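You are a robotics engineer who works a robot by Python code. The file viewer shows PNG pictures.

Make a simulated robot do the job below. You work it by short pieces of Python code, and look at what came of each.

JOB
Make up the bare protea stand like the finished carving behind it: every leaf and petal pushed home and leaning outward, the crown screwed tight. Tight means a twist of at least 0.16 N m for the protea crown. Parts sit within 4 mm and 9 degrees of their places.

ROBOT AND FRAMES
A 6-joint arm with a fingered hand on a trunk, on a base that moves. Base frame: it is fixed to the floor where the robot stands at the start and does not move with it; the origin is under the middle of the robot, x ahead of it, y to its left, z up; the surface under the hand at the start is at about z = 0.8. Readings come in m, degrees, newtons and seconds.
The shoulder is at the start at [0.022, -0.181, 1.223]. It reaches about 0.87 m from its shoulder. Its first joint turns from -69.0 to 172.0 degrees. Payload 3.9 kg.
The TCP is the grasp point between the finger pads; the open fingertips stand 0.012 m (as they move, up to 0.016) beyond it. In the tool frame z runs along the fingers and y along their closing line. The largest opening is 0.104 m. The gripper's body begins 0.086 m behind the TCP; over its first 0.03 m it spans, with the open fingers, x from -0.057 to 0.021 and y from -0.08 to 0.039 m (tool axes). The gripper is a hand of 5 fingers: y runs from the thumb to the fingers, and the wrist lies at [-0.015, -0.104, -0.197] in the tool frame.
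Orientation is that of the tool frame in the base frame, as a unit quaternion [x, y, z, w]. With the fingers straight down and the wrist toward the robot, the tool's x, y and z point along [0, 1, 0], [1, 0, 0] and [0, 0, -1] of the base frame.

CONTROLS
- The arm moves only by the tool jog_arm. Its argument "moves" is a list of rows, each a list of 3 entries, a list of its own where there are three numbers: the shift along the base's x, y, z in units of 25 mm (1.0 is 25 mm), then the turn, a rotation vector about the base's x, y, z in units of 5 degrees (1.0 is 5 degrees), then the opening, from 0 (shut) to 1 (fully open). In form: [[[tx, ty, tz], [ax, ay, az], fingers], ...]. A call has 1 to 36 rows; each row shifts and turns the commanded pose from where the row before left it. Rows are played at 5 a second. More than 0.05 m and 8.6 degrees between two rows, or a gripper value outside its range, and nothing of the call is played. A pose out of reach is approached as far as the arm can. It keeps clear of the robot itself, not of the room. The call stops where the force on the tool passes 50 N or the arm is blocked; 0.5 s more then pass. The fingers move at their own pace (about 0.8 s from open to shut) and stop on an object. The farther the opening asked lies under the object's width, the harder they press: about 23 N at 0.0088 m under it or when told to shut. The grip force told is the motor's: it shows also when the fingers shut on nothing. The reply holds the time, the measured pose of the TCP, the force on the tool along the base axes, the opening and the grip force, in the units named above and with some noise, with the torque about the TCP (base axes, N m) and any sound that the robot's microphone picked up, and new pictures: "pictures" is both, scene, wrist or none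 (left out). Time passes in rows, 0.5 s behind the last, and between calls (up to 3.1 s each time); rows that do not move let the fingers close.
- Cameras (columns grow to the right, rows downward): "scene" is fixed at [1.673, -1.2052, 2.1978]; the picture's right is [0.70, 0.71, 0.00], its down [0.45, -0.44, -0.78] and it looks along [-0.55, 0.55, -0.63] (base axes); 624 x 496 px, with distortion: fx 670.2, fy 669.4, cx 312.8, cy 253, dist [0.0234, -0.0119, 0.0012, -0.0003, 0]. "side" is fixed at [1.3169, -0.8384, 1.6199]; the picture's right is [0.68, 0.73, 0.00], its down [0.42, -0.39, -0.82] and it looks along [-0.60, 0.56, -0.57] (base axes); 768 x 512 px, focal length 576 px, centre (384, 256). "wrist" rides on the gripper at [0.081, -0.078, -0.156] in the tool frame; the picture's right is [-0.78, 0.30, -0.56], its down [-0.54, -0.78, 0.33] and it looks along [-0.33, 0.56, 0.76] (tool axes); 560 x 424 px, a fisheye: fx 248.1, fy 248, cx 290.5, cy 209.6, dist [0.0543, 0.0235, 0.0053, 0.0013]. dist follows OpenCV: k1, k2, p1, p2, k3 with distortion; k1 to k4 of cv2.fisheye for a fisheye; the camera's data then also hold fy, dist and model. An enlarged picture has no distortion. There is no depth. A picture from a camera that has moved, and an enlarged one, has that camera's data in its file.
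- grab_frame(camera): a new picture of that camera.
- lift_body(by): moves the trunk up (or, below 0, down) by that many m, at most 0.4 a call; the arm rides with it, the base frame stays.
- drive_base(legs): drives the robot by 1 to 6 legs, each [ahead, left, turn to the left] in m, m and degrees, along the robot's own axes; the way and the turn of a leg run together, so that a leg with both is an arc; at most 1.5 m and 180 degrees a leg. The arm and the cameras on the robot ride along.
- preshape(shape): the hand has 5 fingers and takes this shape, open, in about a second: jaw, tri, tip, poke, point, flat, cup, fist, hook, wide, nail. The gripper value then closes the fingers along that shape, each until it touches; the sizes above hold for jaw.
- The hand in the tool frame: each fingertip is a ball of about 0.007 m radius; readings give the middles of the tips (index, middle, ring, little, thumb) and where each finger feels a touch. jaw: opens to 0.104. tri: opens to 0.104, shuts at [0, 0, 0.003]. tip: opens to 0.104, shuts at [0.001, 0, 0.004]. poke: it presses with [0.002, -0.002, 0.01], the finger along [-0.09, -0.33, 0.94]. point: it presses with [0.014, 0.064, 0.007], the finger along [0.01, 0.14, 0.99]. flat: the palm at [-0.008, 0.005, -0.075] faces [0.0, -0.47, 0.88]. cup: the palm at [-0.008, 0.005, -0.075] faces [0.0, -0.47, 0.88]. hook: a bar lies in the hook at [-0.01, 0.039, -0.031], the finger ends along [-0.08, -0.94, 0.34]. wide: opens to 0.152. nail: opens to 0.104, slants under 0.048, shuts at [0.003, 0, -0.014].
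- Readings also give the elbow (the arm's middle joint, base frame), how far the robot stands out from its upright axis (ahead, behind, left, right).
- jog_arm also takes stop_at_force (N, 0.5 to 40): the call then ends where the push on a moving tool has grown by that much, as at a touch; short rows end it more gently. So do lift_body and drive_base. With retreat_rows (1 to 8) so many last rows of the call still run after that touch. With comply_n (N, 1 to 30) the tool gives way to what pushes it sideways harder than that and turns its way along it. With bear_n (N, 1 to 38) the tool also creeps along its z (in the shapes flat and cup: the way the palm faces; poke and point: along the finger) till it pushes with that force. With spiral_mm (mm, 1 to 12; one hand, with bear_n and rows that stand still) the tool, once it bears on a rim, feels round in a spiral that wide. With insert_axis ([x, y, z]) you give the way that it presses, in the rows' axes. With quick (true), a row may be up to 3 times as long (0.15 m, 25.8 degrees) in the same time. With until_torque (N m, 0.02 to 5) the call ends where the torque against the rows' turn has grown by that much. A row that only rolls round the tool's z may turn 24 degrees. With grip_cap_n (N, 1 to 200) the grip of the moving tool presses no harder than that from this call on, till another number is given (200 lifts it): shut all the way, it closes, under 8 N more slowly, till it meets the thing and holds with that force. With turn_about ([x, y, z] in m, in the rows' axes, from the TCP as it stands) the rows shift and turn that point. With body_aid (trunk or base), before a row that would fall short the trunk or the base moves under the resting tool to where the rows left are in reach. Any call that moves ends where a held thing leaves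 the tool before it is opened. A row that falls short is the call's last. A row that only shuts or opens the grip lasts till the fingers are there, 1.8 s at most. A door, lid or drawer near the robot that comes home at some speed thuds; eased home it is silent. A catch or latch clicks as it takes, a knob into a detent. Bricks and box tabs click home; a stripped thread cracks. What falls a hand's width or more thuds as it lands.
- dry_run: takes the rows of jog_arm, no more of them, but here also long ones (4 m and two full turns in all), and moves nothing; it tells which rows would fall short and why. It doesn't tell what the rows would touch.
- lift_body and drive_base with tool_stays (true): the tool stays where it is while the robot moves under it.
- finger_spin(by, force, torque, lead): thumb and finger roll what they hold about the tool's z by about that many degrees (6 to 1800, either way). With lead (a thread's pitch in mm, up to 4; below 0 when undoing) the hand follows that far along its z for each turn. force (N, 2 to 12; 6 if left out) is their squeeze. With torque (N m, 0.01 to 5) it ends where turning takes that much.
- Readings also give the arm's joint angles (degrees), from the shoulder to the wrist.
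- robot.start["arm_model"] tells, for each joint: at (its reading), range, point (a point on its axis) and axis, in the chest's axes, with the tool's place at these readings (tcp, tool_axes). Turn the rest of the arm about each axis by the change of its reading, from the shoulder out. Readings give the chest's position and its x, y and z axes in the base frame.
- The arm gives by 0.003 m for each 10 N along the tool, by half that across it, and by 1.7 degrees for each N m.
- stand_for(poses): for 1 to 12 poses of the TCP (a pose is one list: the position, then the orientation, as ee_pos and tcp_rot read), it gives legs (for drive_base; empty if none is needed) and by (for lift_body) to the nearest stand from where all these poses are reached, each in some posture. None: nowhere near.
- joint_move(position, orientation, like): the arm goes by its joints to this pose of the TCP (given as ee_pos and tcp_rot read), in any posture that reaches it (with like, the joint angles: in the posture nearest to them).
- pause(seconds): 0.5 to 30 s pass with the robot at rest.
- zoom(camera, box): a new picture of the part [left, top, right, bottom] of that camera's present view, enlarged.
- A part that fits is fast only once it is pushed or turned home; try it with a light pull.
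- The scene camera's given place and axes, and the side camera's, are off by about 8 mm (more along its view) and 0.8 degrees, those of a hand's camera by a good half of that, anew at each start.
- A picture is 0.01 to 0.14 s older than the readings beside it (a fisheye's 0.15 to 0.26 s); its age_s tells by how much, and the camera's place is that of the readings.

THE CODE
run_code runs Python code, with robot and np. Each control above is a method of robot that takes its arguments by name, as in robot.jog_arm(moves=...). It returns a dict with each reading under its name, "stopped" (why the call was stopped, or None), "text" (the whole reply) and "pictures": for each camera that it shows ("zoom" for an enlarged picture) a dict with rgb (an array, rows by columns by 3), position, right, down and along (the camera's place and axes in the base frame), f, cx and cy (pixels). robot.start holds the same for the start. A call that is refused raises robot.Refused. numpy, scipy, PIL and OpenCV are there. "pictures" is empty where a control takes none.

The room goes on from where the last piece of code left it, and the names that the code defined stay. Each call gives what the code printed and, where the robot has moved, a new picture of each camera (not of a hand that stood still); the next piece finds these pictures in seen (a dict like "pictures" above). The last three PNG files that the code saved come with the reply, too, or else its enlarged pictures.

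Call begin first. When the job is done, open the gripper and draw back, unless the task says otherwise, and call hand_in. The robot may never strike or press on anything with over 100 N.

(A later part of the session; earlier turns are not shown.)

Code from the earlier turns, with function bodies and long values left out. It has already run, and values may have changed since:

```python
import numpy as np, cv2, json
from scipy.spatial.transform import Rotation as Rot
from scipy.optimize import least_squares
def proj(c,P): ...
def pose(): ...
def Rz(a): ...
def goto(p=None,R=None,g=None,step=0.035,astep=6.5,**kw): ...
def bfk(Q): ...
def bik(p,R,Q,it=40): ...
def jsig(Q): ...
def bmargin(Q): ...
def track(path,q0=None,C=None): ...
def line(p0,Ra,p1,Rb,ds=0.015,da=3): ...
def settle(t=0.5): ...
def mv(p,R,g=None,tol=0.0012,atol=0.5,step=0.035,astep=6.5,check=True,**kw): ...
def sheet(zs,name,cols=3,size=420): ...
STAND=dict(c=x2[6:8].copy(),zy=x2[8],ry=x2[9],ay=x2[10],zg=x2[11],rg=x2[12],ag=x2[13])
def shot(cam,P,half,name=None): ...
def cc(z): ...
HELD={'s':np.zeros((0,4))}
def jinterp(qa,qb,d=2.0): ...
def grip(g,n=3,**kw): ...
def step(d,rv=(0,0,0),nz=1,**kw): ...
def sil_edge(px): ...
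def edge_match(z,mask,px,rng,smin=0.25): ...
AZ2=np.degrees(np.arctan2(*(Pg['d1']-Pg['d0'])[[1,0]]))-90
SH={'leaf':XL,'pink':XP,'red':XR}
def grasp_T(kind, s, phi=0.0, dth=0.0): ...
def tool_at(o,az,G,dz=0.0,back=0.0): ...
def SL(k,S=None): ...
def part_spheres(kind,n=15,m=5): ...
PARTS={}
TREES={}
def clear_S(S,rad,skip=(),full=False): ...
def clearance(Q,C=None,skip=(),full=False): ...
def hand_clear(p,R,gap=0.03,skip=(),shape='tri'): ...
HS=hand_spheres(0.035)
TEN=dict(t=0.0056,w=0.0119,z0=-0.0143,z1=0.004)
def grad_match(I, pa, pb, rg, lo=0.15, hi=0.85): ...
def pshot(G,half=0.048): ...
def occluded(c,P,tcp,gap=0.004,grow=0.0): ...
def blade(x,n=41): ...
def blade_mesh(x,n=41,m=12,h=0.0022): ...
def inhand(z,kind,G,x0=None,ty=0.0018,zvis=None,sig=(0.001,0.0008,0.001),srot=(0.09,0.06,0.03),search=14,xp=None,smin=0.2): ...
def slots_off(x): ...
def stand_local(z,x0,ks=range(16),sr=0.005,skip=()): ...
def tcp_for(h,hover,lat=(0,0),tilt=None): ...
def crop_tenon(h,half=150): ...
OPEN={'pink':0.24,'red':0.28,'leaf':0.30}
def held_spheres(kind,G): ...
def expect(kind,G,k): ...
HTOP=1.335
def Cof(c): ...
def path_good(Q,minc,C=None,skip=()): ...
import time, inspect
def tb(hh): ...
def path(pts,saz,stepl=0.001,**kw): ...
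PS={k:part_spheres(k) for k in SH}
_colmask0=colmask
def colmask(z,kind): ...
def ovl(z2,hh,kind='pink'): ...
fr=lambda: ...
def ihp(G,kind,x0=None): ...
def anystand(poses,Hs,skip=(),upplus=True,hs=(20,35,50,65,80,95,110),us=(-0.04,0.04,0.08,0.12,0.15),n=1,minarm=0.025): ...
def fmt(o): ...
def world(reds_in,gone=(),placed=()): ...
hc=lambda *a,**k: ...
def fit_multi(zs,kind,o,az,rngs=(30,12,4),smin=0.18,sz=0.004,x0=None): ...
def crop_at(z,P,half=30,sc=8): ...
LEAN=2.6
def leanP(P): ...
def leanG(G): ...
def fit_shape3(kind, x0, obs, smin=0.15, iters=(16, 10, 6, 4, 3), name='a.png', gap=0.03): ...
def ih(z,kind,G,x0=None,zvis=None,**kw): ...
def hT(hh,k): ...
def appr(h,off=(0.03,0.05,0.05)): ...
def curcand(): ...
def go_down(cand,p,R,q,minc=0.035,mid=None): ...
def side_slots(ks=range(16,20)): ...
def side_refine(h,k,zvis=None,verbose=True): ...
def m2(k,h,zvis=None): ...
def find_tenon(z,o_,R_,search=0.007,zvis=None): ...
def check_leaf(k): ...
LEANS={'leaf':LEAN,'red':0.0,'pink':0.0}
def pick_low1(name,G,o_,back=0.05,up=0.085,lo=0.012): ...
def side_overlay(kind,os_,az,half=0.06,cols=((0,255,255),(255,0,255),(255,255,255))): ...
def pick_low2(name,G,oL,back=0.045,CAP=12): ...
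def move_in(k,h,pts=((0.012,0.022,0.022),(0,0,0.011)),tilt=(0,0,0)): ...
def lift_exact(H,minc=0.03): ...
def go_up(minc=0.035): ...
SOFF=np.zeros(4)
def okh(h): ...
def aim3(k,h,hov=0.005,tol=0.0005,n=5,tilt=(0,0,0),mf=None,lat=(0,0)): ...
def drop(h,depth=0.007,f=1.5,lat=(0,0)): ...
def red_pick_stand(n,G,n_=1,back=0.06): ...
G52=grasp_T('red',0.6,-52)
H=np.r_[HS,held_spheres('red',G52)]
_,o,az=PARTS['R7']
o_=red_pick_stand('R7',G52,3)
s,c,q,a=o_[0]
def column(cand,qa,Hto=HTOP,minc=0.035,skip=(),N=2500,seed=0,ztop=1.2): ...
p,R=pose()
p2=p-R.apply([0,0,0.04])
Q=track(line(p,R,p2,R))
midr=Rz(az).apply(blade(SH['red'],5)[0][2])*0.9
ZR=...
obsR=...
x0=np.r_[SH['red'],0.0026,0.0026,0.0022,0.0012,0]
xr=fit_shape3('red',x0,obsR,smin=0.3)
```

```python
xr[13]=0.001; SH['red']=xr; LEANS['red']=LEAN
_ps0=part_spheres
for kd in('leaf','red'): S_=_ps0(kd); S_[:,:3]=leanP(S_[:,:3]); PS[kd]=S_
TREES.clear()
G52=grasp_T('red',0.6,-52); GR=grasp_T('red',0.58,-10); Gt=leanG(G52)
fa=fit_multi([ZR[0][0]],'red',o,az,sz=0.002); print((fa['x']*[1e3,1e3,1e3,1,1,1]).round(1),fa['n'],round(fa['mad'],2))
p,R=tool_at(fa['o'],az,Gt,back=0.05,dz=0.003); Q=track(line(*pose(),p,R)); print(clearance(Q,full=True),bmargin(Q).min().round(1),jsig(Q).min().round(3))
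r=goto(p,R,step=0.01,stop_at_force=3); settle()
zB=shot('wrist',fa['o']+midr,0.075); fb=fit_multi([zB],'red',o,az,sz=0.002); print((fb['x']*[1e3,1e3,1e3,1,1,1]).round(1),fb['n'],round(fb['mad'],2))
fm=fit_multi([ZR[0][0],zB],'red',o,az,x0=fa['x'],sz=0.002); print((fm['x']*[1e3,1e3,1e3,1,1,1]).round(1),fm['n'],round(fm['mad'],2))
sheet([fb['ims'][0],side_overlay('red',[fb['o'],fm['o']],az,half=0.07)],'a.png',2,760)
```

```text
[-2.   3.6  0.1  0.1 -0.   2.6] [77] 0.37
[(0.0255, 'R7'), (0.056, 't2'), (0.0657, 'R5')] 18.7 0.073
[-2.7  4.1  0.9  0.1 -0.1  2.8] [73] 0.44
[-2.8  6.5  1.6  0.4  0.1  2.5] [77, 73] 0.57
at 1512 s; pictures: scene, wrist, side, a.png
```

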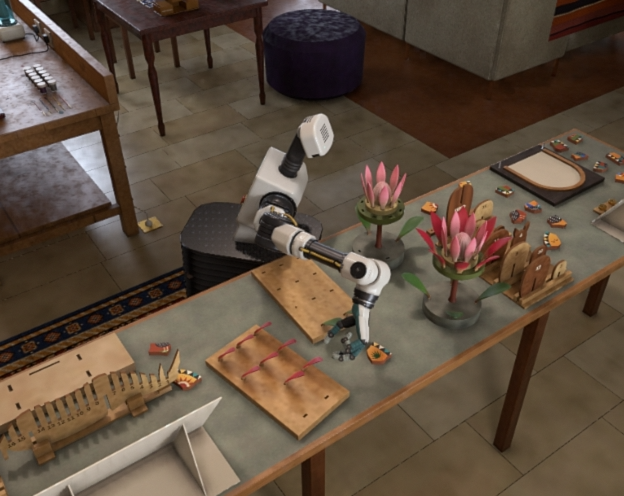

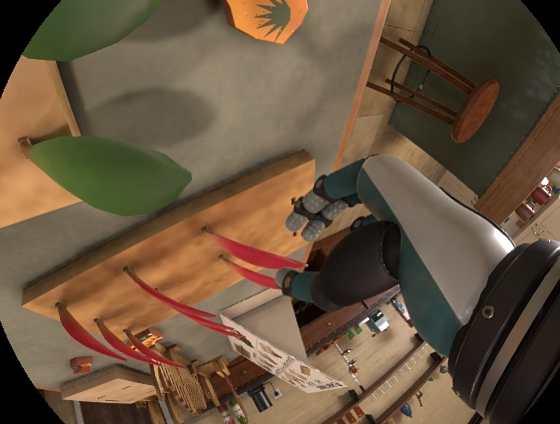

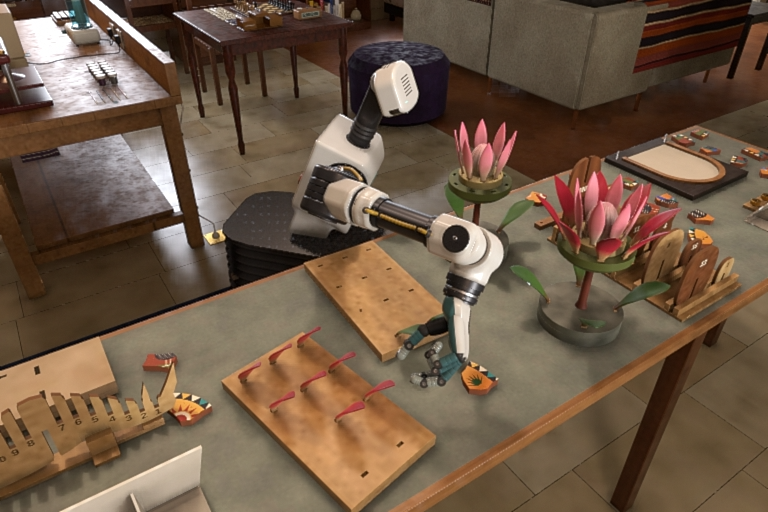

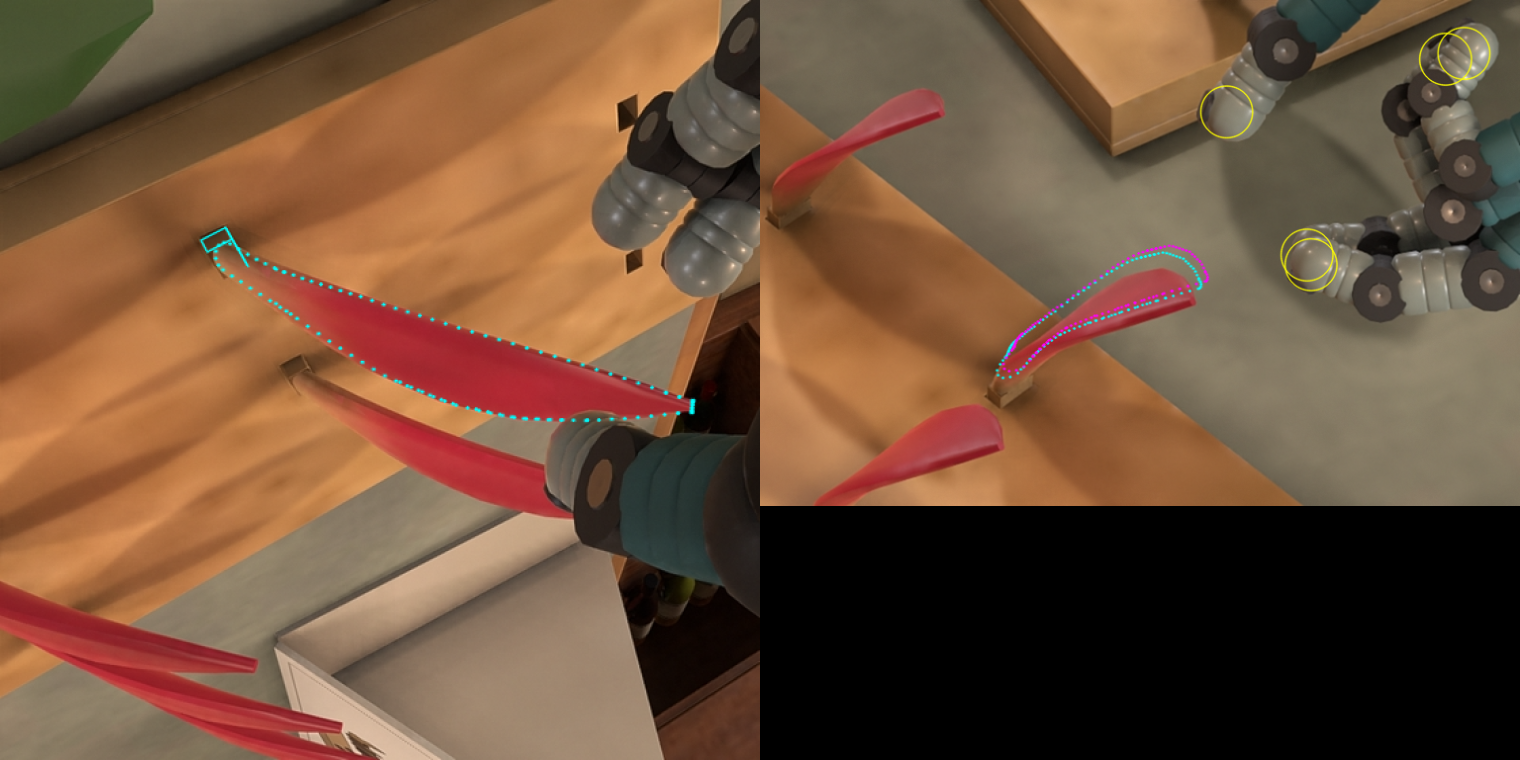

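```python
zC,zD=pick_low2('R7',G52,o+[-0.0017,-0.0002,-0.0017]); hh=ihp(G52,'red'); z3=shot('side',pose()[0],0.07)
sheet([zC,hh['im'],ovl(z3,hh,'red')],'a.png',3,520)
```

```text
[(0.0466, 't2'), (0.0591, 'L0'), (0.0592, 'R5')]
[(0.0228, 't2'), (0.0336, 'R5'), (0.0398, 'R6')] 19.8 0.051
  closed 0.0098 11.8 [-1.01, 0.51, 1.5] ['touch: [[0.0085, 0.0044, 0.0037], [-0.01, 0.0049, 0.002], -, -, [0.0011, -0.0016, 0.0006]]']
  in hand [ 3.  -1.3  0.4] [1.4 0.8 2.1] 30 2.4 10 0.35
at 1525 s; pictures: scene, wrist, side, a.png
```

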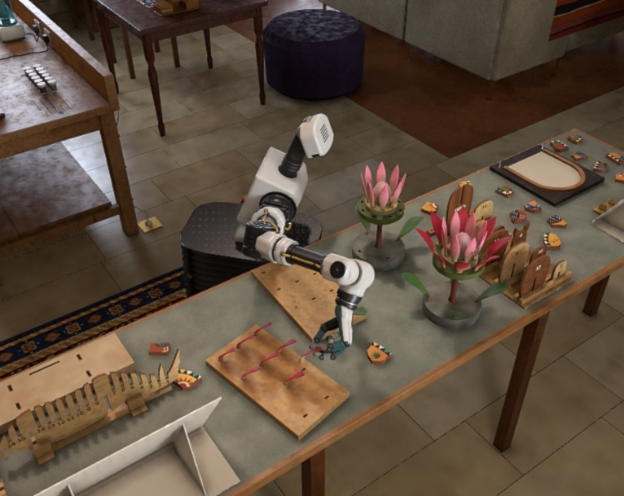

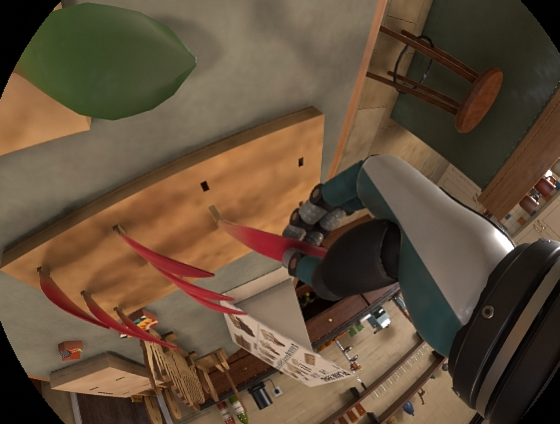

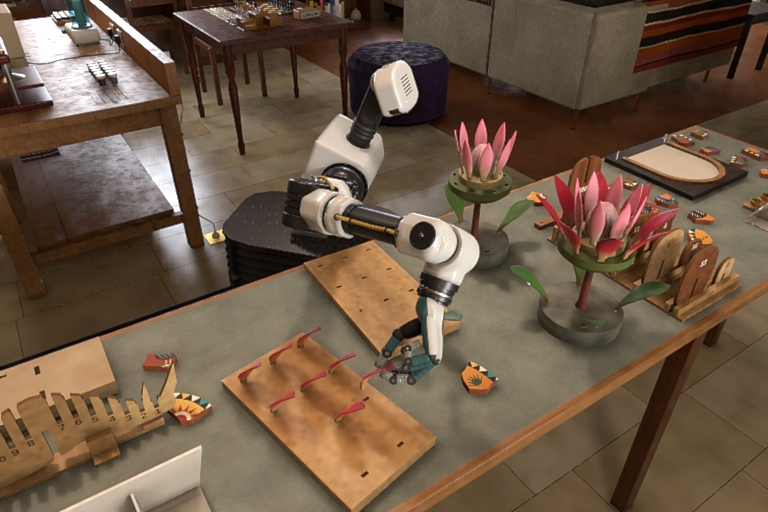

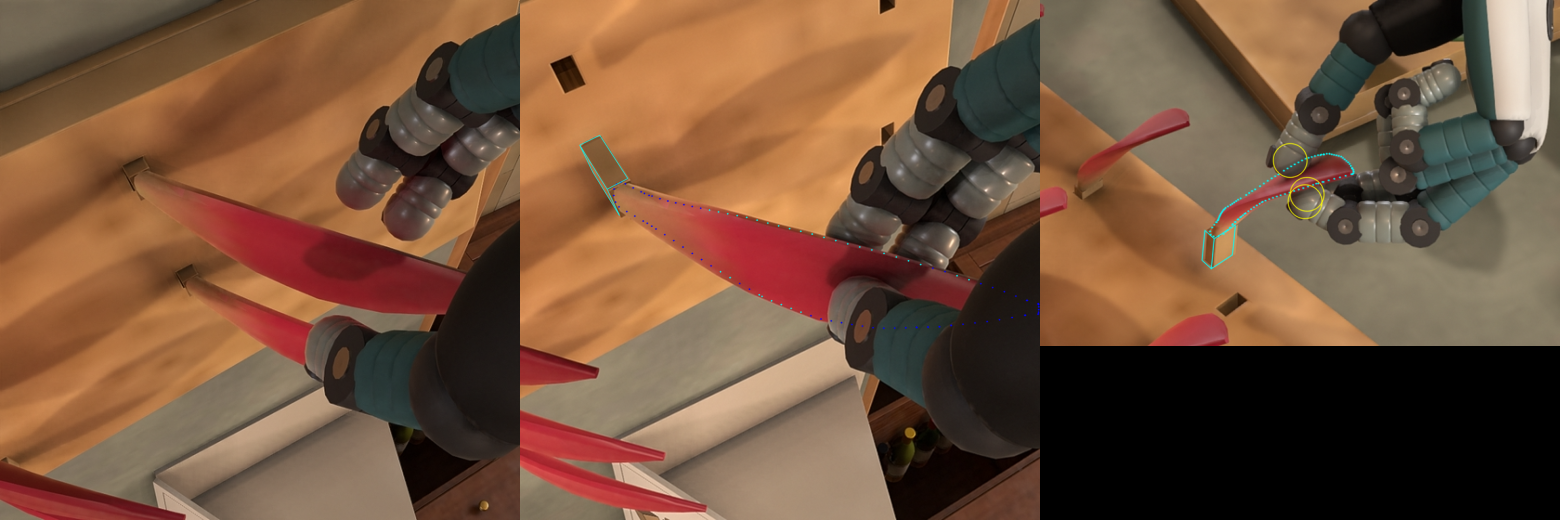

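```python
def put_red_stands(hh,k,off=(0.03,0.0,0.06),n=3,tilt=(5,3,0)):
    h=hT(hh,k); p,R=tcp_for(h,-0.016); ps=[(p,R),tcp_for(h,0.01,(0,0.005),tilt),appr(h,off),(p-R.apply([0,0,0.06]),R)]
    o_=anystand(ps,(1.12,1.19,1.27,HTOP),us=(-0.16,-0.08,0,0.06,0.12),hs=(20,35,50,65,80,95),n=n,minarm=0.045)
    for x in o_: print(fmt([x]))
    H=np.r_[HS,HELD['s']]; print([clear_S(p+R.apply(H[:,:3]),H[:,3],['bowl','disc']) for p,R in ps[:3]],hand_clear(*ps[0],gap=0.028)[0],hand_clear(*ps[3],gap=0.028)[0]); return o_,h
o_,h=put_red_stands(hh,13)
p,R=pose(); p2=p+[0,0,0.05]; Q=track(line(p,R,p2,R)); print(clearance(Q,full=True),bmargin(Q).min()); mv(p2,R,step=0.012)
go_up(); side_slots(range(12,16))
```

```text
0.93 [0.12, -0.05, 50.0, 1.19] [-21, 127, 97, -24, 83, -56] 0.111 M11
0.91 [0.12, 0.1, 35.0, 1.27] [-35, 127, 100, -31, 77, -71] 0.135 P0
0.83 [0.12, -0.05, 50.0, 1.27] [-38, 129, 95, -21, 72, -64] 0.132 P0
[(0.010058459668707947, 'P1'), (0.011499754138624394, 'P1'), (0.026911841532279556, 'P1')] (0.0128, 'P1') (0.0385, 'P1')
[(0.0105, 'R5'), (0.0359, 't2'), (0.0401, 'R6')] 21.350890152891793
12 [-0.  1.  0.] 12.6 6.5 0.07
13 [-0.5  0.9  0. ] 12.5 6.6 0.052
14 [-0.8  0.8  0. ] 12.6 6.6 0.024
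15 [-1.1  0.7  0. ] 12.6 6.5 0.057
at 1533 s; pictures: scene, wrist, side, b.png
```

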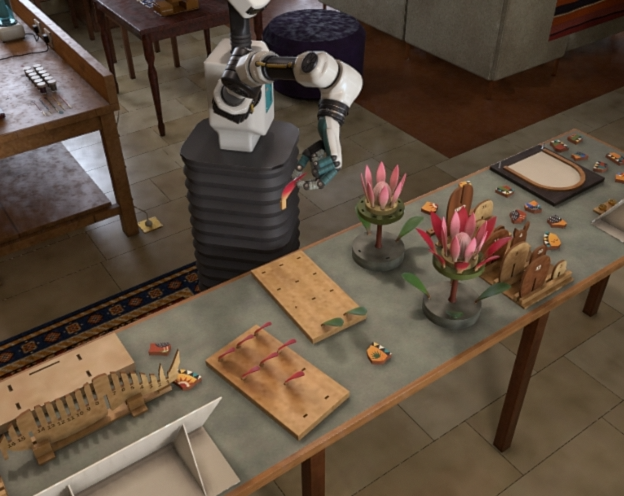

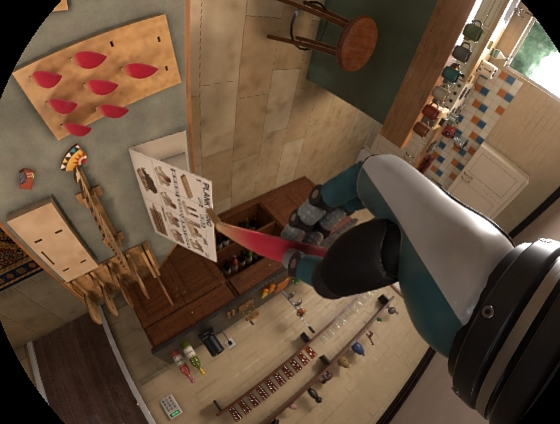

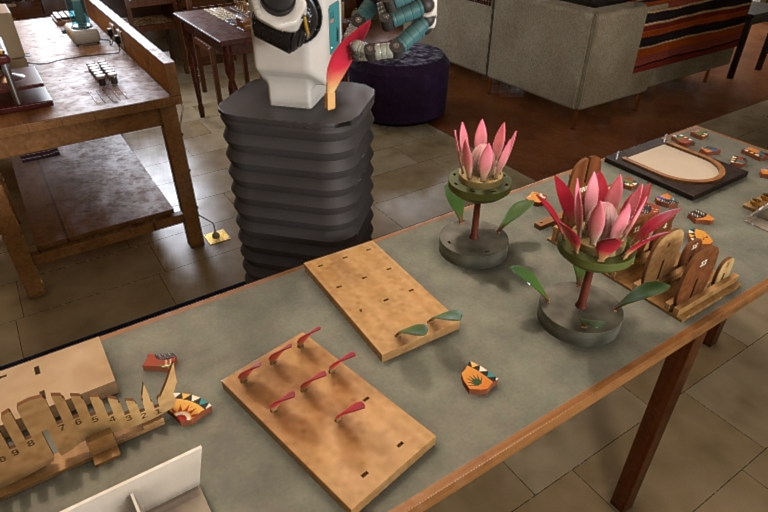

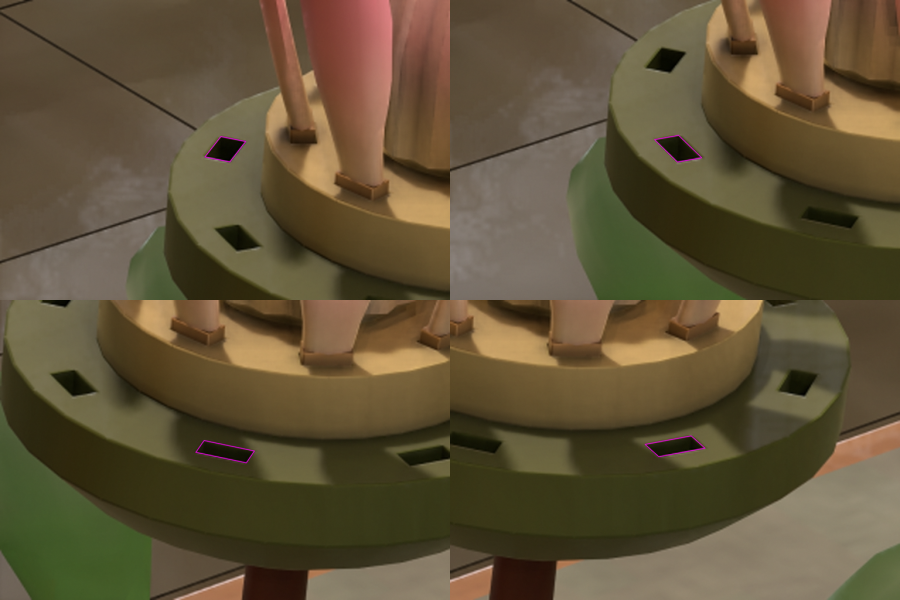

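```python
TRK={}
def ortho(z,x,k,h,half=0.042,res=0.00025):
    so,saz=slots_off(x)[k]; c=cc(z); g=np.arange(-half,half+1e-9,res); A,B=np.meshgrid(g,g); P=so+Rz(saz).apply(np.c_[A.ravel(),B.ravel(),np.zeros(A.size)])
    ctr=STAND['c']+x[:2]; rr=np.linalg.norm(P[:,:2]-ctr,axis=1)
    if k<16:
        zy=STAND['zy']+x[2]; top=rr<0.0565; P[top,2]=zy; ok=(rr>0.036)&(rr<0.0825)
        Py=P+(c['position']-P)*((zy-P[:,2])/(c['position'][2]-P[:,2]))[:,None]; ok&=top|(np.linalg.norm(Py[:,:2]-ctr,axis=1)>0.058); ok&=np.abs(rr-0.0565)>0.0006
    else: ok=(rr>0.022)&(rr<0.092)
    px=proj(c,P).astype(np.float32); rgb=np.asarray(z['rgb']); H,W=rgb.shape[:2]; ok&=(px[:,0]>2)&(px[:,0]<W-3)&(px[:,1]>2)&(px[:,1]<H-3)
    bad=(_colmask0(z,'pink')|_colmask0(z,'red')).astype(np.uint8) if k<16 else np.zeros((H,W),np.uint8); bad=cv2.morphologyEx(bad,cv2.MORPH_OPEN,np.ones((3,3),np.uint8))
    if h is not None:
        o_,R_=h['W']; M=blade_mesh(SH[HELD['kind']]); q=proj(c,o_+R_.apply(M.reshape(-1,3))).reshape(*M.shape[:2],2)
        for i in range(len(q)-1): cv2.fillConvexPoly(bad,cv2.convexHull(np.round(q[i:i+2].reshape(-1,2)).astype(np.int32)),1)
        T_=np.array([[a*0.0032,b*0.0062,zz] for a in(-1,1) for b in(-1,1) for zz in(TEN['z0']-0.002,TEN['z1'])]); cv2.fillConvexPoly(bad,cv2.convexHull(np.round(proj(c,o_+R_.apply(T_))).astype(np.int32)),1)
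    bad=cv2.dilate(bad,np.ones((9,9),np.uint8)); n=len(g); U,V=px[:,0].reshape(n,n),px[:,1].reshape(n,n)
    ok=ok.reshape(n,n)&(cv2.remap(bad,U,V,cv2.INTER_NEAREST)==0); sub=P.reshape(n,n,3)[::6,::6]
    oc=occluded(c,sub.reshape(-1,3),z['tcp'],0.006,0.003).reshape(sub.shape[:2]); ok&=cv2.resize(oc.astype(np.uint8),(n,n),interpolation=cv2.INTER_NEAREST)==0
    I=cv2.GaussianBlur(np.log(cv2.remap(rgb,U,V,cv2.INTER_LINEAR).astype(np.float32)+18),(0,0),1.0); I=I-cv2.GaussianBlur(I,(0,0),4)
    G_=np.concatenate([cv2.Sobel(I,cv2.CV_32F,1,0),cv2.Sobel(I,cv2.CV_32F,0,1)],2); m=np.linalg.norm(G_,axis=2,keepdims=True); G_=G_*(m/(m*m+0.25**2))
    ok=cv2.erode(ok.astype(np.uint8),np.ones((5,5),np.uint8))>0
    return G_*ok[...,None],ok,cv2.remap(rgb,U,V,cv2.INTER_LINEAR)
def track_stand(z,x,k,h,sr=0.004,res=0.00025):
    A,okA,_=TRK['ref']; n=int(sr/res); x=np.array(x,float); saz=SL(k)[1]
    for it in range(2):
        B,okB,_=ortho(z,x,k,h); cor=lambda a,b:cv2.matchTemplate(np.ascontiguousarray(b,np.float32),np.ascontiguousarray(a[n:-n,n:-n],np.float32),cv2.TM_CCORR)
        S=sum(cor(A[...,i],B[...,i]) for i in range(6))/np.sqrt(cor((A*A).sum(2),okB)*cor(okA,(B*B).sum(2))+1e-6)
        iy,ix=np.unravel_index(S[1:-1,1:-1].argmax(),(2*n-1,2*n-1)); iy+=1; ix+=1; sp=lambda a,b,c_:0.5*(a-c_)/min(a-2*b+c_,-1e-9)
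        d=np.array([ix-n+sp(*S[iy,ix-1:ix+2]),iy-n+sp(*S[iy-1:iy+2,ix]),0])*res; x[:2]+=Rz(saz).apply(d)[:2]
    return x,float(S[iy,ix])
def measure(kind,G,k,hprev=None,zvis=None,sr=0.004,verbose=True,direct=True):
    global SOFF
    z=pshot(G,0.05 if kind=='pink' else 0.06); h=ih(z,kind,G,x0=None if hprev is None else hprev['x'],zvis=zvis); h['x0']=SOFF.copy()
    zs=shot('wrist',slots_off(SOFF)[k][0],0.058); x,n,e=stand_local(zs,SOFF,range(8,16) if k<16 else range(16,20),sr,main=k) if direct else (None,0,9)
    if x is not None and k in n:   # is the slot really free of the tenon in the picture?
        c=cc(zs); o_,R_=h['W']; so,saz=slots_off(x)[k]; T_=np.array([[a*0.003,b*0.006,zz] for a in(-1,1) for b in(-1,1) for zz in(TEN['z0'],TEN['z1'])])
        ar,_=cv2.intersectConvexConvex(cv2.convexHull(proj(c,o_+R_.apply(T_)).astype(np.float32)),(hs_:=cv2.convexHull(proj(c,so+Rz(saz).apply([[.0033,.0063,0],[-.0033,.0063,0],[-.0033,-.0063,0],[.0033,-.0063,0]])).astype(np.float32))))
        if ar>0.2*cv2.contourArea(hs_): n=[j for j in n if j!=k]
    note=''
    if x is not None and k in n:
        if TRK.get('k')==k: xt,sc_=track_stand(zs,x,k,h); note='trk %s %.2f'%(((xt-x)[:2]*1000).round(2),sc_)
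        SOFF=x; TRK.update(k=k,ref=ortho(zs,x,k,h))
    elif TRK.get('k')==k:
        xt,sc_=track_stand(zs,SOFF,k,h); note='TRACKED %.2f'%sc_
        if sc_>0.3: SOFF=xt; n=['t']
        else: n=0
    elif x is not None: SOFF=x
    so,saz=slots_off(SOFF)[k]; o_,R_=h['W']; b=o_+R_.apply([0,0,TEN['z0']]); h['err']=Rz(saz).inv().apply(b-so); h['rot']=(Rz(saz).inv()*R_).as_rotvec(degrees=True); h['zs']=zs; h['slot']=(so,saz); h['ns']=n
    cs=so+Rz(saz).apply([[.0033,.0063,0],[-.0033,.0063,0],[-.0033,-.0063,0],[.0033,-.0063,0]]); cv2.polylines(h['im'],[np.round((proj(cc(z),cs)+0.25)*2*16).astype(np.int32)],True,(255,0,255),1,cv2.LINE_AA,4)
    if verbose: print('err',(h['err']*1000).round(1),'rot',h['rot'].round(1),'| hand',np.degrees(h['x'][:3]).round(1),(h['x'][3:]*1000).round(1),h['nb'],round(h['eb'],1),h['nt'],round(h['et'],2),'| stand',(SOFF*[1e3,1e3,1e3,1]).round(1),n,note)
    return h
s,c,q,a=o_[0]; print(go_down(c,*appr(h,(0.03,0,0.06)),q))
SOFF=np.zeros(4); TRK.clear(); h=measure('red',G52,13,hh,sr=0.007); ims=[h['im'],h['zs']]
if okh(h) and 13 in h['ns']:
    for a_,b_,z_ in ((0.008,0,0.03),(0.001,0,0.015)):
        p,R=tcp_for(h,z_,(a_,b_),(4,3,0)); Q=track(line(*pose(),p,R)); print(clearance(Q,skip=['bowl','disc'],full=True)); r=goto(p,R,step=0.005,astep=2,stop_at_force=2); assert not r['stopped']
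        settle(); h=measure('red',G52,13,h)
    h=side_refine(h,13); A,okA,rgb=TRK['ref']; ims=[h['im'],crop_tenon(h,200),h['sim'],rgb*(0.4+0.6*okA[...,None]).astype(np.float32)]; ims[3]=ims[3].astype(np.uint8)
sheet(ims,'a.png',4,420)
```

```text
(0.026911807865020506, 'P1')
err [31.   2.  59.6] rot [5.  0.3 0. ] | hand [ 1.   2.6 -2.1] [1.2 1.  1.1] 28 1.4 6 0.23 | stand [ 3.8  1.4 -0.2 -0.1] [13, 14] 
[(0.0123, 'P2'), (0.0134, 'P1'), (0.033, 'crown')]
err [ 5.9 -2.6 30.8] rot [3.6 3.6 3.2] | hand [-0.5  0.4 -3.9] [1.9 1.4 1.8] 28 1.0 4 0.32 | stand [ 0.9  1.2 -0.  -0. ] [13, 14] trk [-0.02  0.12] 0.65
[(0.0098, 'P2'), (0.012, 'P1'), (0.0281, 'crown')]
err [ 0.3  5.2 16.6] rot [ 6.3  3.9 -1.7] | hand [-0.3  3.2 -4.6] [ 1.8  0.5 -0.4] 28 0.9 8 0.43 | stand [ 3.1  0.6 -0.2 -0.1] [13, 14] trk [-0.11 -0.26] 0.77
Traceback (most recent call last):
  File "code192", line 58, in <module>
    h=side_refine(h,13); A,okA,rgb=TRK['ref']; ims=[h['im'],crop_tenon(h,200),h['sim'],rgb*(0.4+0.6*okA[...,None]).astype(np.float32)]; ims[3]=ims[3].astype(np.uint8)
  File "code163", line 17, in side_refine
    sh,sc_,ppm=find_tenon(z,o_,R_,zvis=zvis); b=h['W'][0]+R_.apply([0,0,-0.008]); u=b-h['z']['position']; u/=np.linalg.norm(u)
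               ~~~~~~~~~~^^^^^^^^^^^^^^^^^^^
  File "code165", line 24, in find_tenon
    g=cv2.remap(Gx,U,V,cv2.INTER_LINEAR)*n[0]+cv2.remap(Gy,U,V,cv2.INTER_LINEAR)*n[1]
      ~~~~~~~~~^^^^^^^^^^^^^^^^^^^^^^^^^
cv2.error: OpenCV(4.12.0) /io/opencv/modules/imgproc/src/imgwarp.cpp:1713: error: (-215:Assertion failed) dst.cols < SHRT_MAX && dst.rows < SHRT_MAX && src.cols < SHRT_MAX && src.rows < SHRT_MAX in function 'remap'
at 1554 s; pictures: scene, wrist, side, 1889_zoom.png, 1890_zoom.png, 1891_zoom.png
```

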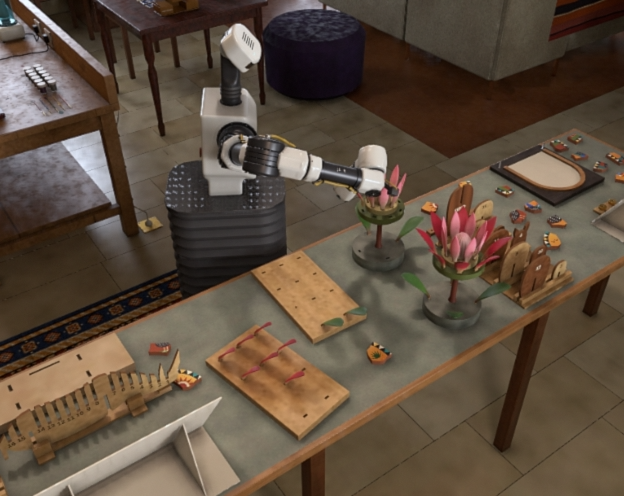

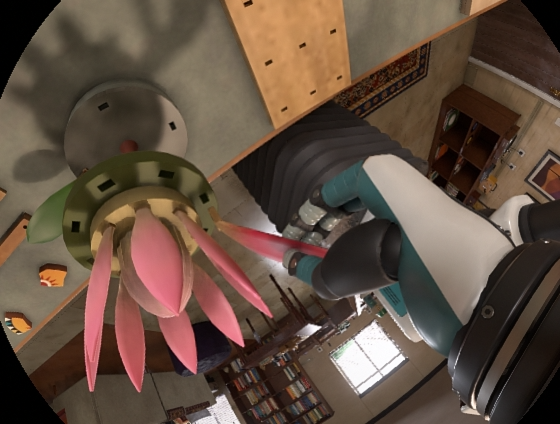

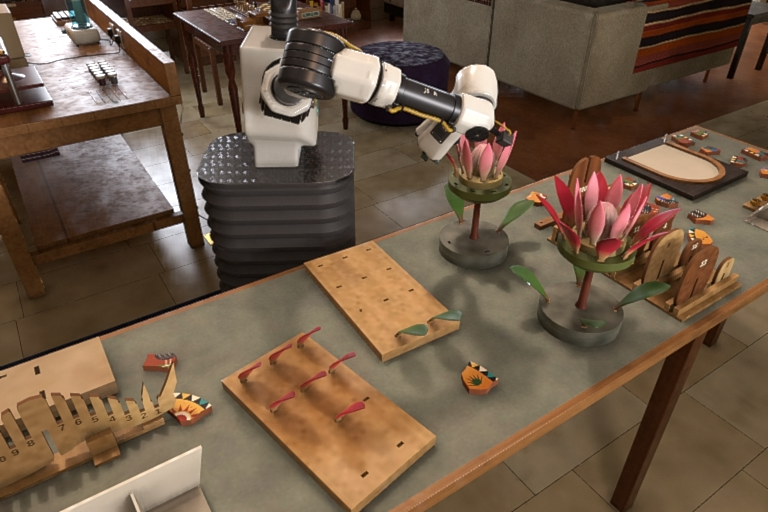

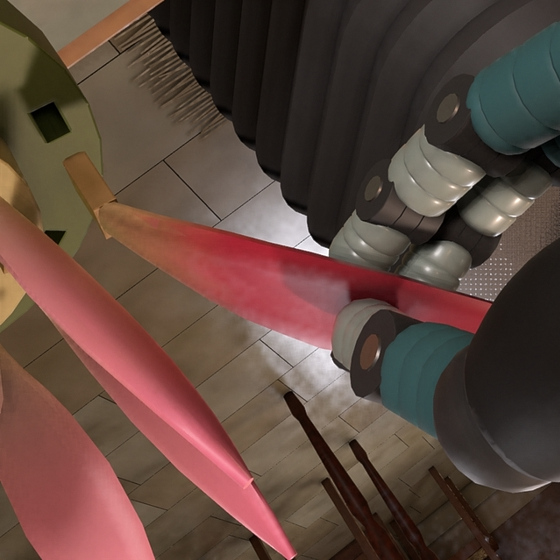

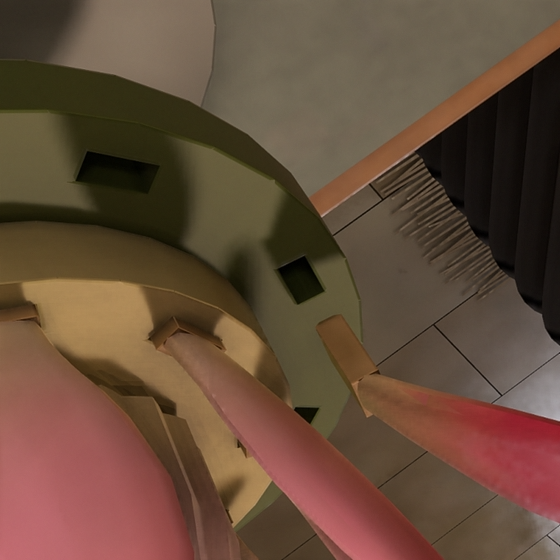

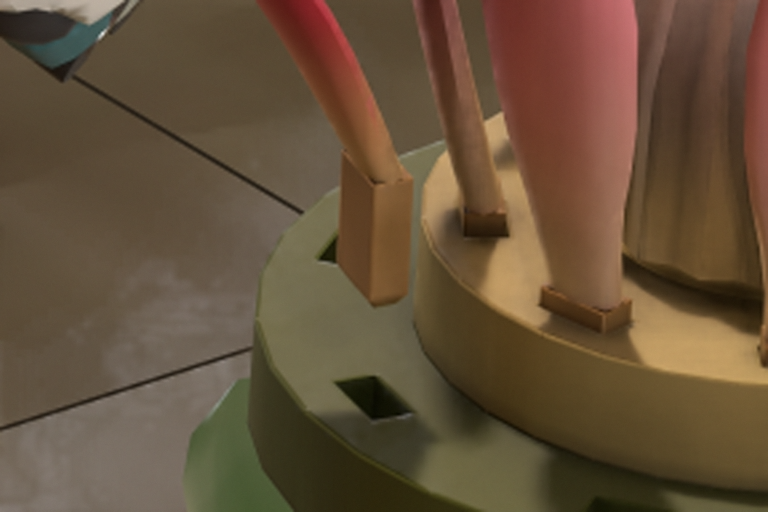

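```python
exec(inspect.getsource(find_tenon).replace("d=np.arange(-search*ppm,search*ppm,0.5)","d=np.arange(-search*ppm,search*ppm,max(0.5,2*search*ppm/170))"))
def okh(h): return h['nt']>=(6 if HELD['kind']=='pink' else 4) and h['et']<1.0 and h['nb']>(25 if HELD['kind']=='pink' else 11) and h['eb']<(2.6 if HELD['kind']=='pink' else 3.8) and h['ns']
def insert2(k,h,mf=None,tries=5,hov=0.007,lat=(0.0004,0),tilt=(0,1,0),rmin=-0.0035):
    mf=mf or m2; ims=[]; add=lambda h:ims.extend([crop_tenon(h,170)]+([h['sim']] if 'sim' in h else [])); saz=h['slot'][1]; lat=np.array(lat); low=False
    for t in range(tries):
        if not low:
            h,ok=aim3(k,h,hov=hov,lat=lat,tilt=tilt,mf=mf); add(h)
            if not ok: return h,ims,False
            ok=drop(h,lat=lat,f=1.5)
        else:
            e=h['e2']; p0=pose()[0]; r=path([[lat[0]-e[0],lat[1]-e[1],0],[0,0,-(0.007+max(0,e[2]))]],saz,stepl=0.0007,stop_at_force=1.8); F=Rz(saz).inv().apply(settle()['mean force']); ok=not r['stopped'] and F[2]<1.6
            print('  down',bool(r['stopped']),round((p0-pose()[0])[2]*1000,1),F.round(1))
        h=mf(k,h,zvis=TEN['z0']+0.008 if ok else None); add(h)
        if ok:
            if h['e2'][2]<-0.003: return h,ims,True
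            print('  not in, though no force'); return h,ims,False
        e=h['e2']
        if e[2]<-0.002: print('  stuck part way'); return h,ims,False
        if np.abs(e[:2]).max()<0.0035 and np.abs(h['rot']).max()<7 and not low:
            path([[0,0,0.0006],[lat[0]-e[0],lat[1]-e[1],0]],saz,stepl=0.0008,stop_at_force=3); settle(); h=mf(k,h); add(h); low=np.abs(h['e2'][:2]).max()<0.002
            if low: continue
        low=False; step(Rz(saz).apply([np.clip(-e[0],0,0.003),0,0.006]),nz=0); settle(); h=mf(k,h)
    return h,ims,False
h=side_refine(h,13)
h,ims,ok=insert2(13,h); print(ok); sheet(ims[-8:],'a.png',4,360)
```

```text
two views [ 0.91  3.97 17.17] depth 0.6 residual 4.19 score 1.87
doubtful
False
at 1554 s; pictures: a.png
```

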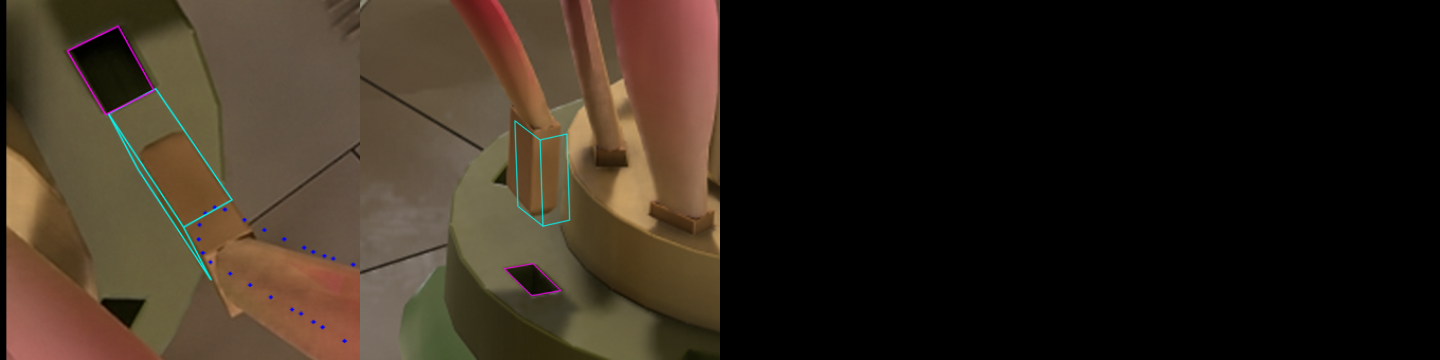

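```python
CH=dict(i=0.00125,l=0.0023)
def tenon_poly():
    a,b=TEN['t']/2,TEN['w']/2; sg=[(1,1),(-1,1),(-1,-1),(1,-1)]
    V=np.array([[i*a,j*b,TEN['z1']] for i,j in sg]+[[i*a,j*b,TEN['z0']] for i,j in sg]+[[i*(a-CH['i']),j*(b-CH['i']),TEN['z0']-CH['l']] for i,j in sg])
    F=[[0,1,2,3],[11,10,9,8]]+[[i,i+4,(i+1)%4+4,(i+1)%4] for i in range(4)]+[[i+4,i+8,(i+1)%4+8,(i+1)%4+4] for i in range(4)]
    return V,F
TV,TF=tenon_poly(); TNRM=np.array([(lambda n:n/np.linalg.norm(n))(np.cross(TV[f[1]]-TV[f[0]],TV[f[2]]-TV[f[1]])) for f in TF]); TNRM*=np.sign(np.einsum('ij,ij->i',TNRM,np.array([TV[f].mean(0) for f in TF])-TV.mean(0)))[:,None]
TED={}
for fi,f in enumerate(TF):
    for i in range(4): TED.setdefault(tuple(sorted((f[i],f[(i+1)%4]))),[]).append(fi)
def vis_edges(c,tcp,o_,R_,kind,zvis=None):
    cp=R_.inv().apply(c['position']-o_); d=cp-np.array([TV[f].mean(0) for f in TF]); cs=(TNRM*d).sum(1)/np.linalg.norm(d,axis=1); fv=cs>0
    M=blade_mesh(SH[kind]); q=proj(c,o_+R_.apply(M.reshape(-1,3))).reshape(*M.shape[:2],2); hulls=[cv2.convexHull(q[i:i+2].reshape(-1,2).astype(np.float32)) for i in range(0,len(q)-1)]; E=[]; s=np.linspace(0,1,11)
    for (i,j),fs in TED.items():
        if not fv[fs].any() or (i>=4 and j>=8 and i<8): continue
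        sil=not fv[fs].all()
        if not sil and cs[fs].min()<0.12: continue
        a,b=TV[i].copy(),TV[j].copy()
        if zvis is not None:
            if max(a[2],b[2])<=zvis: continue
            a[2]=max(a[2],zvis); b[2]=max(b[2],zvis)
        P=o_+R_.apply(a+s[:,None]*(b-a)); px=proj(c,P); free=np.array([all(cv2.pointPolygonTest(h_,(float(u),float(v)),True)<-1.0 for h_ in hulls[:26]) for u,v in px])
        if tcp is not None: free&=~occluded(c,P,tcp,0.006,-0.001)
        best=(0,0); st=None
        for n_,f_ in enumerate(list(free)+[False]):
            if f_ and st is None: st=n_
            if not f_ and st is not None:
                if n_-st>best[1]-best[0]: best=(st,n_)
                st=None
        if best[1]-best[0]<4: continue
        a2,b2=a+s[best[0]]*(b-a),a+s[best[1]-1]*(b-a); E.append((a2,b2,'s' if sil else 'c',max(i,j)<4))
    return E
def tenon_like(z):
    im=cv2.GaussianBlur(np.asarray(z['rgb']).astype(np.float32),(0,0),0.8)+3; f=np.log(im[...,0]/im[...,1]); f=np.where(f>0.62,0.62-(f-0.62)*2,f)-np.maximum(0,im[...,2]/im[...,1]-0.72)*1.5
    return np.clip((f-0.18)/0.17,0,1).astype(np.float32)
def inhand2(z,kind,G,x0=None,zvis=None,sig=(0.003,0.0008,0.003),srot=(0.15,0.10,0.15),xp=(0.03,0,0,0,0.001,0.0005),search=0.007,smin=0.3):
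    c=cc(z); tp,tR=z['tcp']; mask=colmask(z,kind); M=blade_mesh(SH[kind]); Mf=M.reshape(-1,3); k_=c['f']/1400
    I=np.log(cv2.GaussianBlur(np.asarray(z['rgb']).astype(np.float32),(0,0),0.8)+20); Gx=cv2.Sobel(I,cv2.CV_32F,1,0,ksize=3)/4; Gy=cv2.Sobel(I,cv2.CV_32F,0,1,ksize=3)/4
    Ri=G[1].inv(); oi=-Ri.apply(G[0]); gp=np.array([0,0,0.003]); xp=np.array(xp,float); x=xp.copy() if x0 is None else np.array(x0,float)
    def T(x): D=Rot.from_rotvec(x[:3]); return gp+D.apply(oi-gp)+x[3:],D*Ri
    def Wd(x): o_,R_=T(x); return tp+tR.apply(o_),tR*R_
    rob=lambda e,s:np.sign(e)*s*np.sqrt(np.log1p((e/s)**2))
    def bl(x,rb):
        o_,R_=Wd(x); Pw=o_+R_.apply(Mf); m=edge_match(z,mask,proj(c,Pw).reshape(*M.shape[:2],2),rb*k_,smin)
        if len(m): m=m[~occluded(c,Pw[m[:,0].astype(int)],z['tcp'],0.006,0.001)]
        return m.reshape(-1,5)
    def solve(x,m,TE,sb,st,xc,sr_,sg_):
        PB=Mf[m[:,0].astype(int)]
        def rs(x):
            o_,R_=Wd(x); e1=((proj(c,o_+R_.apply(PB))-m[:,1:3])*m[:,3:5]).sum(1)/k_ if len(m) else np.zeros(0)
            e2=((proj(c,o_+R_.apply(TE[:,:3]))-TE[:,3:5])*TE[:,5:7]).sum(1)/k_ if len(TE) else np.zeros(0); return e1,e2
        def f(x): e1,e2=rs(x); return np.r_[rob(e1,sb)/5.0,rob(e2,st)*TE[:,7]/0.6,(x[:3]-xc[:3])/np.array(sr_),(x[3:]-xc[3:])/np.array(sg_)]
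        x=least_squares(f,x,x_scale=[.02]*3+[.001]*3).x; return x,rs(x)
    xs=x.copy()
    for rb in (24,10): m=bl(x,rb); x,_=solve(x,m,np.zeros((0,8)),max(3,rb/3),1,xs,(0.04,0.025,0.04),(0.0007,0.0004,0.0007))
    o_,R_=Wd(x); E=vis_edges(c,z['tcp'],o_,R_,kind,zvis); ppm=c['f']/np.linalg.norm(o_-c['position']); n=int(search*ppm); d=np.arange(-n,n+1.0); DU,DV=np.meshgrid(d,d); S=np.zeros(DU.size); s=np.linspace(0.15,0.85,7); segs=[]; wt=0
    for a,b,kk,top in E:
        pa,pb=proj(c,o_+R_.apply([a,b])); L=np.linalg.norm(pb-pa); nn=np.array([pa[1]-pb[1],pb[0]-pa[0]])/max(L,1e-6); segs.append((pa,pb,nn))
        if L<5: continue
        q=pa+s[:,None]*(pb-pa); U=(q[None,:,0]+DU.reshape(-1,1)).astype(np.float32); V=(q[None,:,1]+DV.reshape(-1,1)).astype(np.float32)
        g=cv2.remap(Gx,U,V,cv2.INTER_LINEAR)*nn[0]+cv2.remap(Gy,U,V,cv2.INTER_LINEAR)*nn[1]; w=1 if kk=='s' else 0.6; S+=w*np.sqrt(np.minimum(np.median(np.linalg.norm(g,axis=2),1),0.2)/0.2); wt+=w
    S=(S/max(wt,1)).reshape(DU.shape); H,W=mask.shape; Vv=TV.copy()
    if zvis is not None: Vv[:,2]=np.maximum(Vv[:,2],zvis)
    ins=np.zeros((H,W),np.uint8); cv2.fillConvexPoly(ins,cv2.convexHull(np.round(proj(c,o_+R_.apply(Vv))).astype(np.int32)),1); bm=np.zeros((H,W),np.uint8); q=proj(c,o_+R_.apply(Mf)).reshape(*M.shape[:2],2)
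    for i in range(len(q)-1): cv2.fillConvexPoly(bm,cv2.convexHull(np.round(q[i:i+2].reshape(-1,2)).astype(np.int32)),1)
    kr=int(0.0018*ppm)*2+1; out=(cv2.dilate(ins,np.ones((kr,kr),np.uint8))>0)&(ins==0)&(cv2.dilate(bm,np.ones((5,5),np.uint8))==0); ins=(ins>0)&(bm==0); Lk=np.pad(tenon_like(z),n)
    Tm=(ins/max(ins.sum(),1)-out/max(out.sum(),1)).astype(np.float32); Rg=cv2.matchTemplate(Lk,Tm,cv2.TM_CCORR)
    S=S+1.2*Rg-0.12*(DU**2+DV**2)/n**2; j=S.argmax(); sh=np.array([DU.ravel()[j],DV.ravel()[j]])
    TE=np.array([np.r_[a+(b-a)*t,pa+(pb-pa)*t+sh,nn,1] for (a,b,kk,top),(pa,pb,nn) in zip(E,segs) for t in(0.15,0.85)]).reshape(-1,8); x,_=solve(x,m,TE,4,10,xp,srot,sig)
    for rt in (3,2):
        o_,R_=Wd(x); m=bl(x,8); TE=[]; E=vis_edges(c,z['tcp'],o_,R_,kind,zvis)
        for a,b,kk,top in E:
            pa,pb=proj(c,o_+R_.apply([a,b])); g=grad_match(I,pa,pb,max(rt*k_,1.5))
            if g is None or g[2]<0.035: continue
            for s_,q in g[0]: TE.append(np.r_[a+(b-a)*s_,q,g[1],min(1,g[2]/0.15)*(0.6 if top else 1)])
        TE=np.array(TE).reshape(-1,8); x,(e1,e2)=solve(x,m,TE,3,1.0,xp,srot,sig)
    o_,R_=Wd(x); sc=2; im=cv2.resize(np.asarray(z['rgb']),None,fx=sc,fy=sc,interpolation=cv2.INTER_CUBIC); px=proj(c,o_+R_.apply(Mf)); idx,_=sil_edge(px.reshape(*M.shape[:2],2))
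    for i in idx: cv2.circle(im,(int((px[i,0]+.25)*sc*16),int((px[i,1]+.25)*sc*16)),20,(0,255,255) if i in m[:,0] else (0,0,255),-1,cv2.LINE_AA,4)
    for a,b,kk,top in E: cv2.line(im,*[tuple(np.round(p_*16).astype(int)) for p_ in (proj(c,o_+R_.apply([a,b]))+0.5)*sc-0.5],(0,255,255),1,cv2.LINE_AA,4)
    return dict(x=x,T=T(x),W=(o_,R_),im=im,nb=len(e1),eb=float(np.median(np.abs(e1))) if len(e1) else 9,nt=len(e2),et=float(np.median(np.abs(e2))) if len(e2) else 9,shift=sh/k_,score=float(S.ravel()[j]),reg=float(Rg.ravel()[j]),z=z)
def ih(z,kind,G,x0=None,zvis=None,**kw):
    if kind=='pink': return inhand(z,kind,G,x0=x0,zvis=zvis,srot=(0.12,0.10,0.2),sig=(0.0015,0.001,0.0018),xp=[0.05,0,0,0,0.001,0.001],**kw)
    return inhand2(z,kind,G,x0=x0,zvis=zvis,**kw)
ims=[]
for x0 in (h['x'],hh['x'],None):
    t0=time.time(); h_=ih(h['z'],'red',G52,x0); print(np.degrees(h_['x'][:3]).round(1),(h_['x'][3:]*1000).round(1),h_['nb'],round(h_['eb'],1),h_['nt'],round(h_['et'],2),round(h_['score'],2),round(h_['reg'],2),tb(h_).round(1),round(time.time()-t0,1)); ims.append(h_['im'])
sheet([ims[0],crop_tenon(h_,150),np.repeat((tenon_like(h['z'])*255).astype(np.uint8)[...,None],3,2)],'a.png',3,560)
```

```text
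[ 3.4  0.2 -1.6] [-0.2  0.5  0.8] 28 1.9 14 0.74 1.7 0.77 [63.9 16.3 54.7] 0.8
[ 4.2 -0.7 -0.4] [0.2 0.4 1.3] 28 1.3 14 0.5 1.95 0.85 [63.1 16.8 56.5] 0.5
[ 4.3 -0.7 -0.2] [0.2 0.2 1.2] 28 1.5 14 0.39 1.96 0.84 [63.  16.8 56.4] 0.5
at 1554 s; pictures: a.png
```

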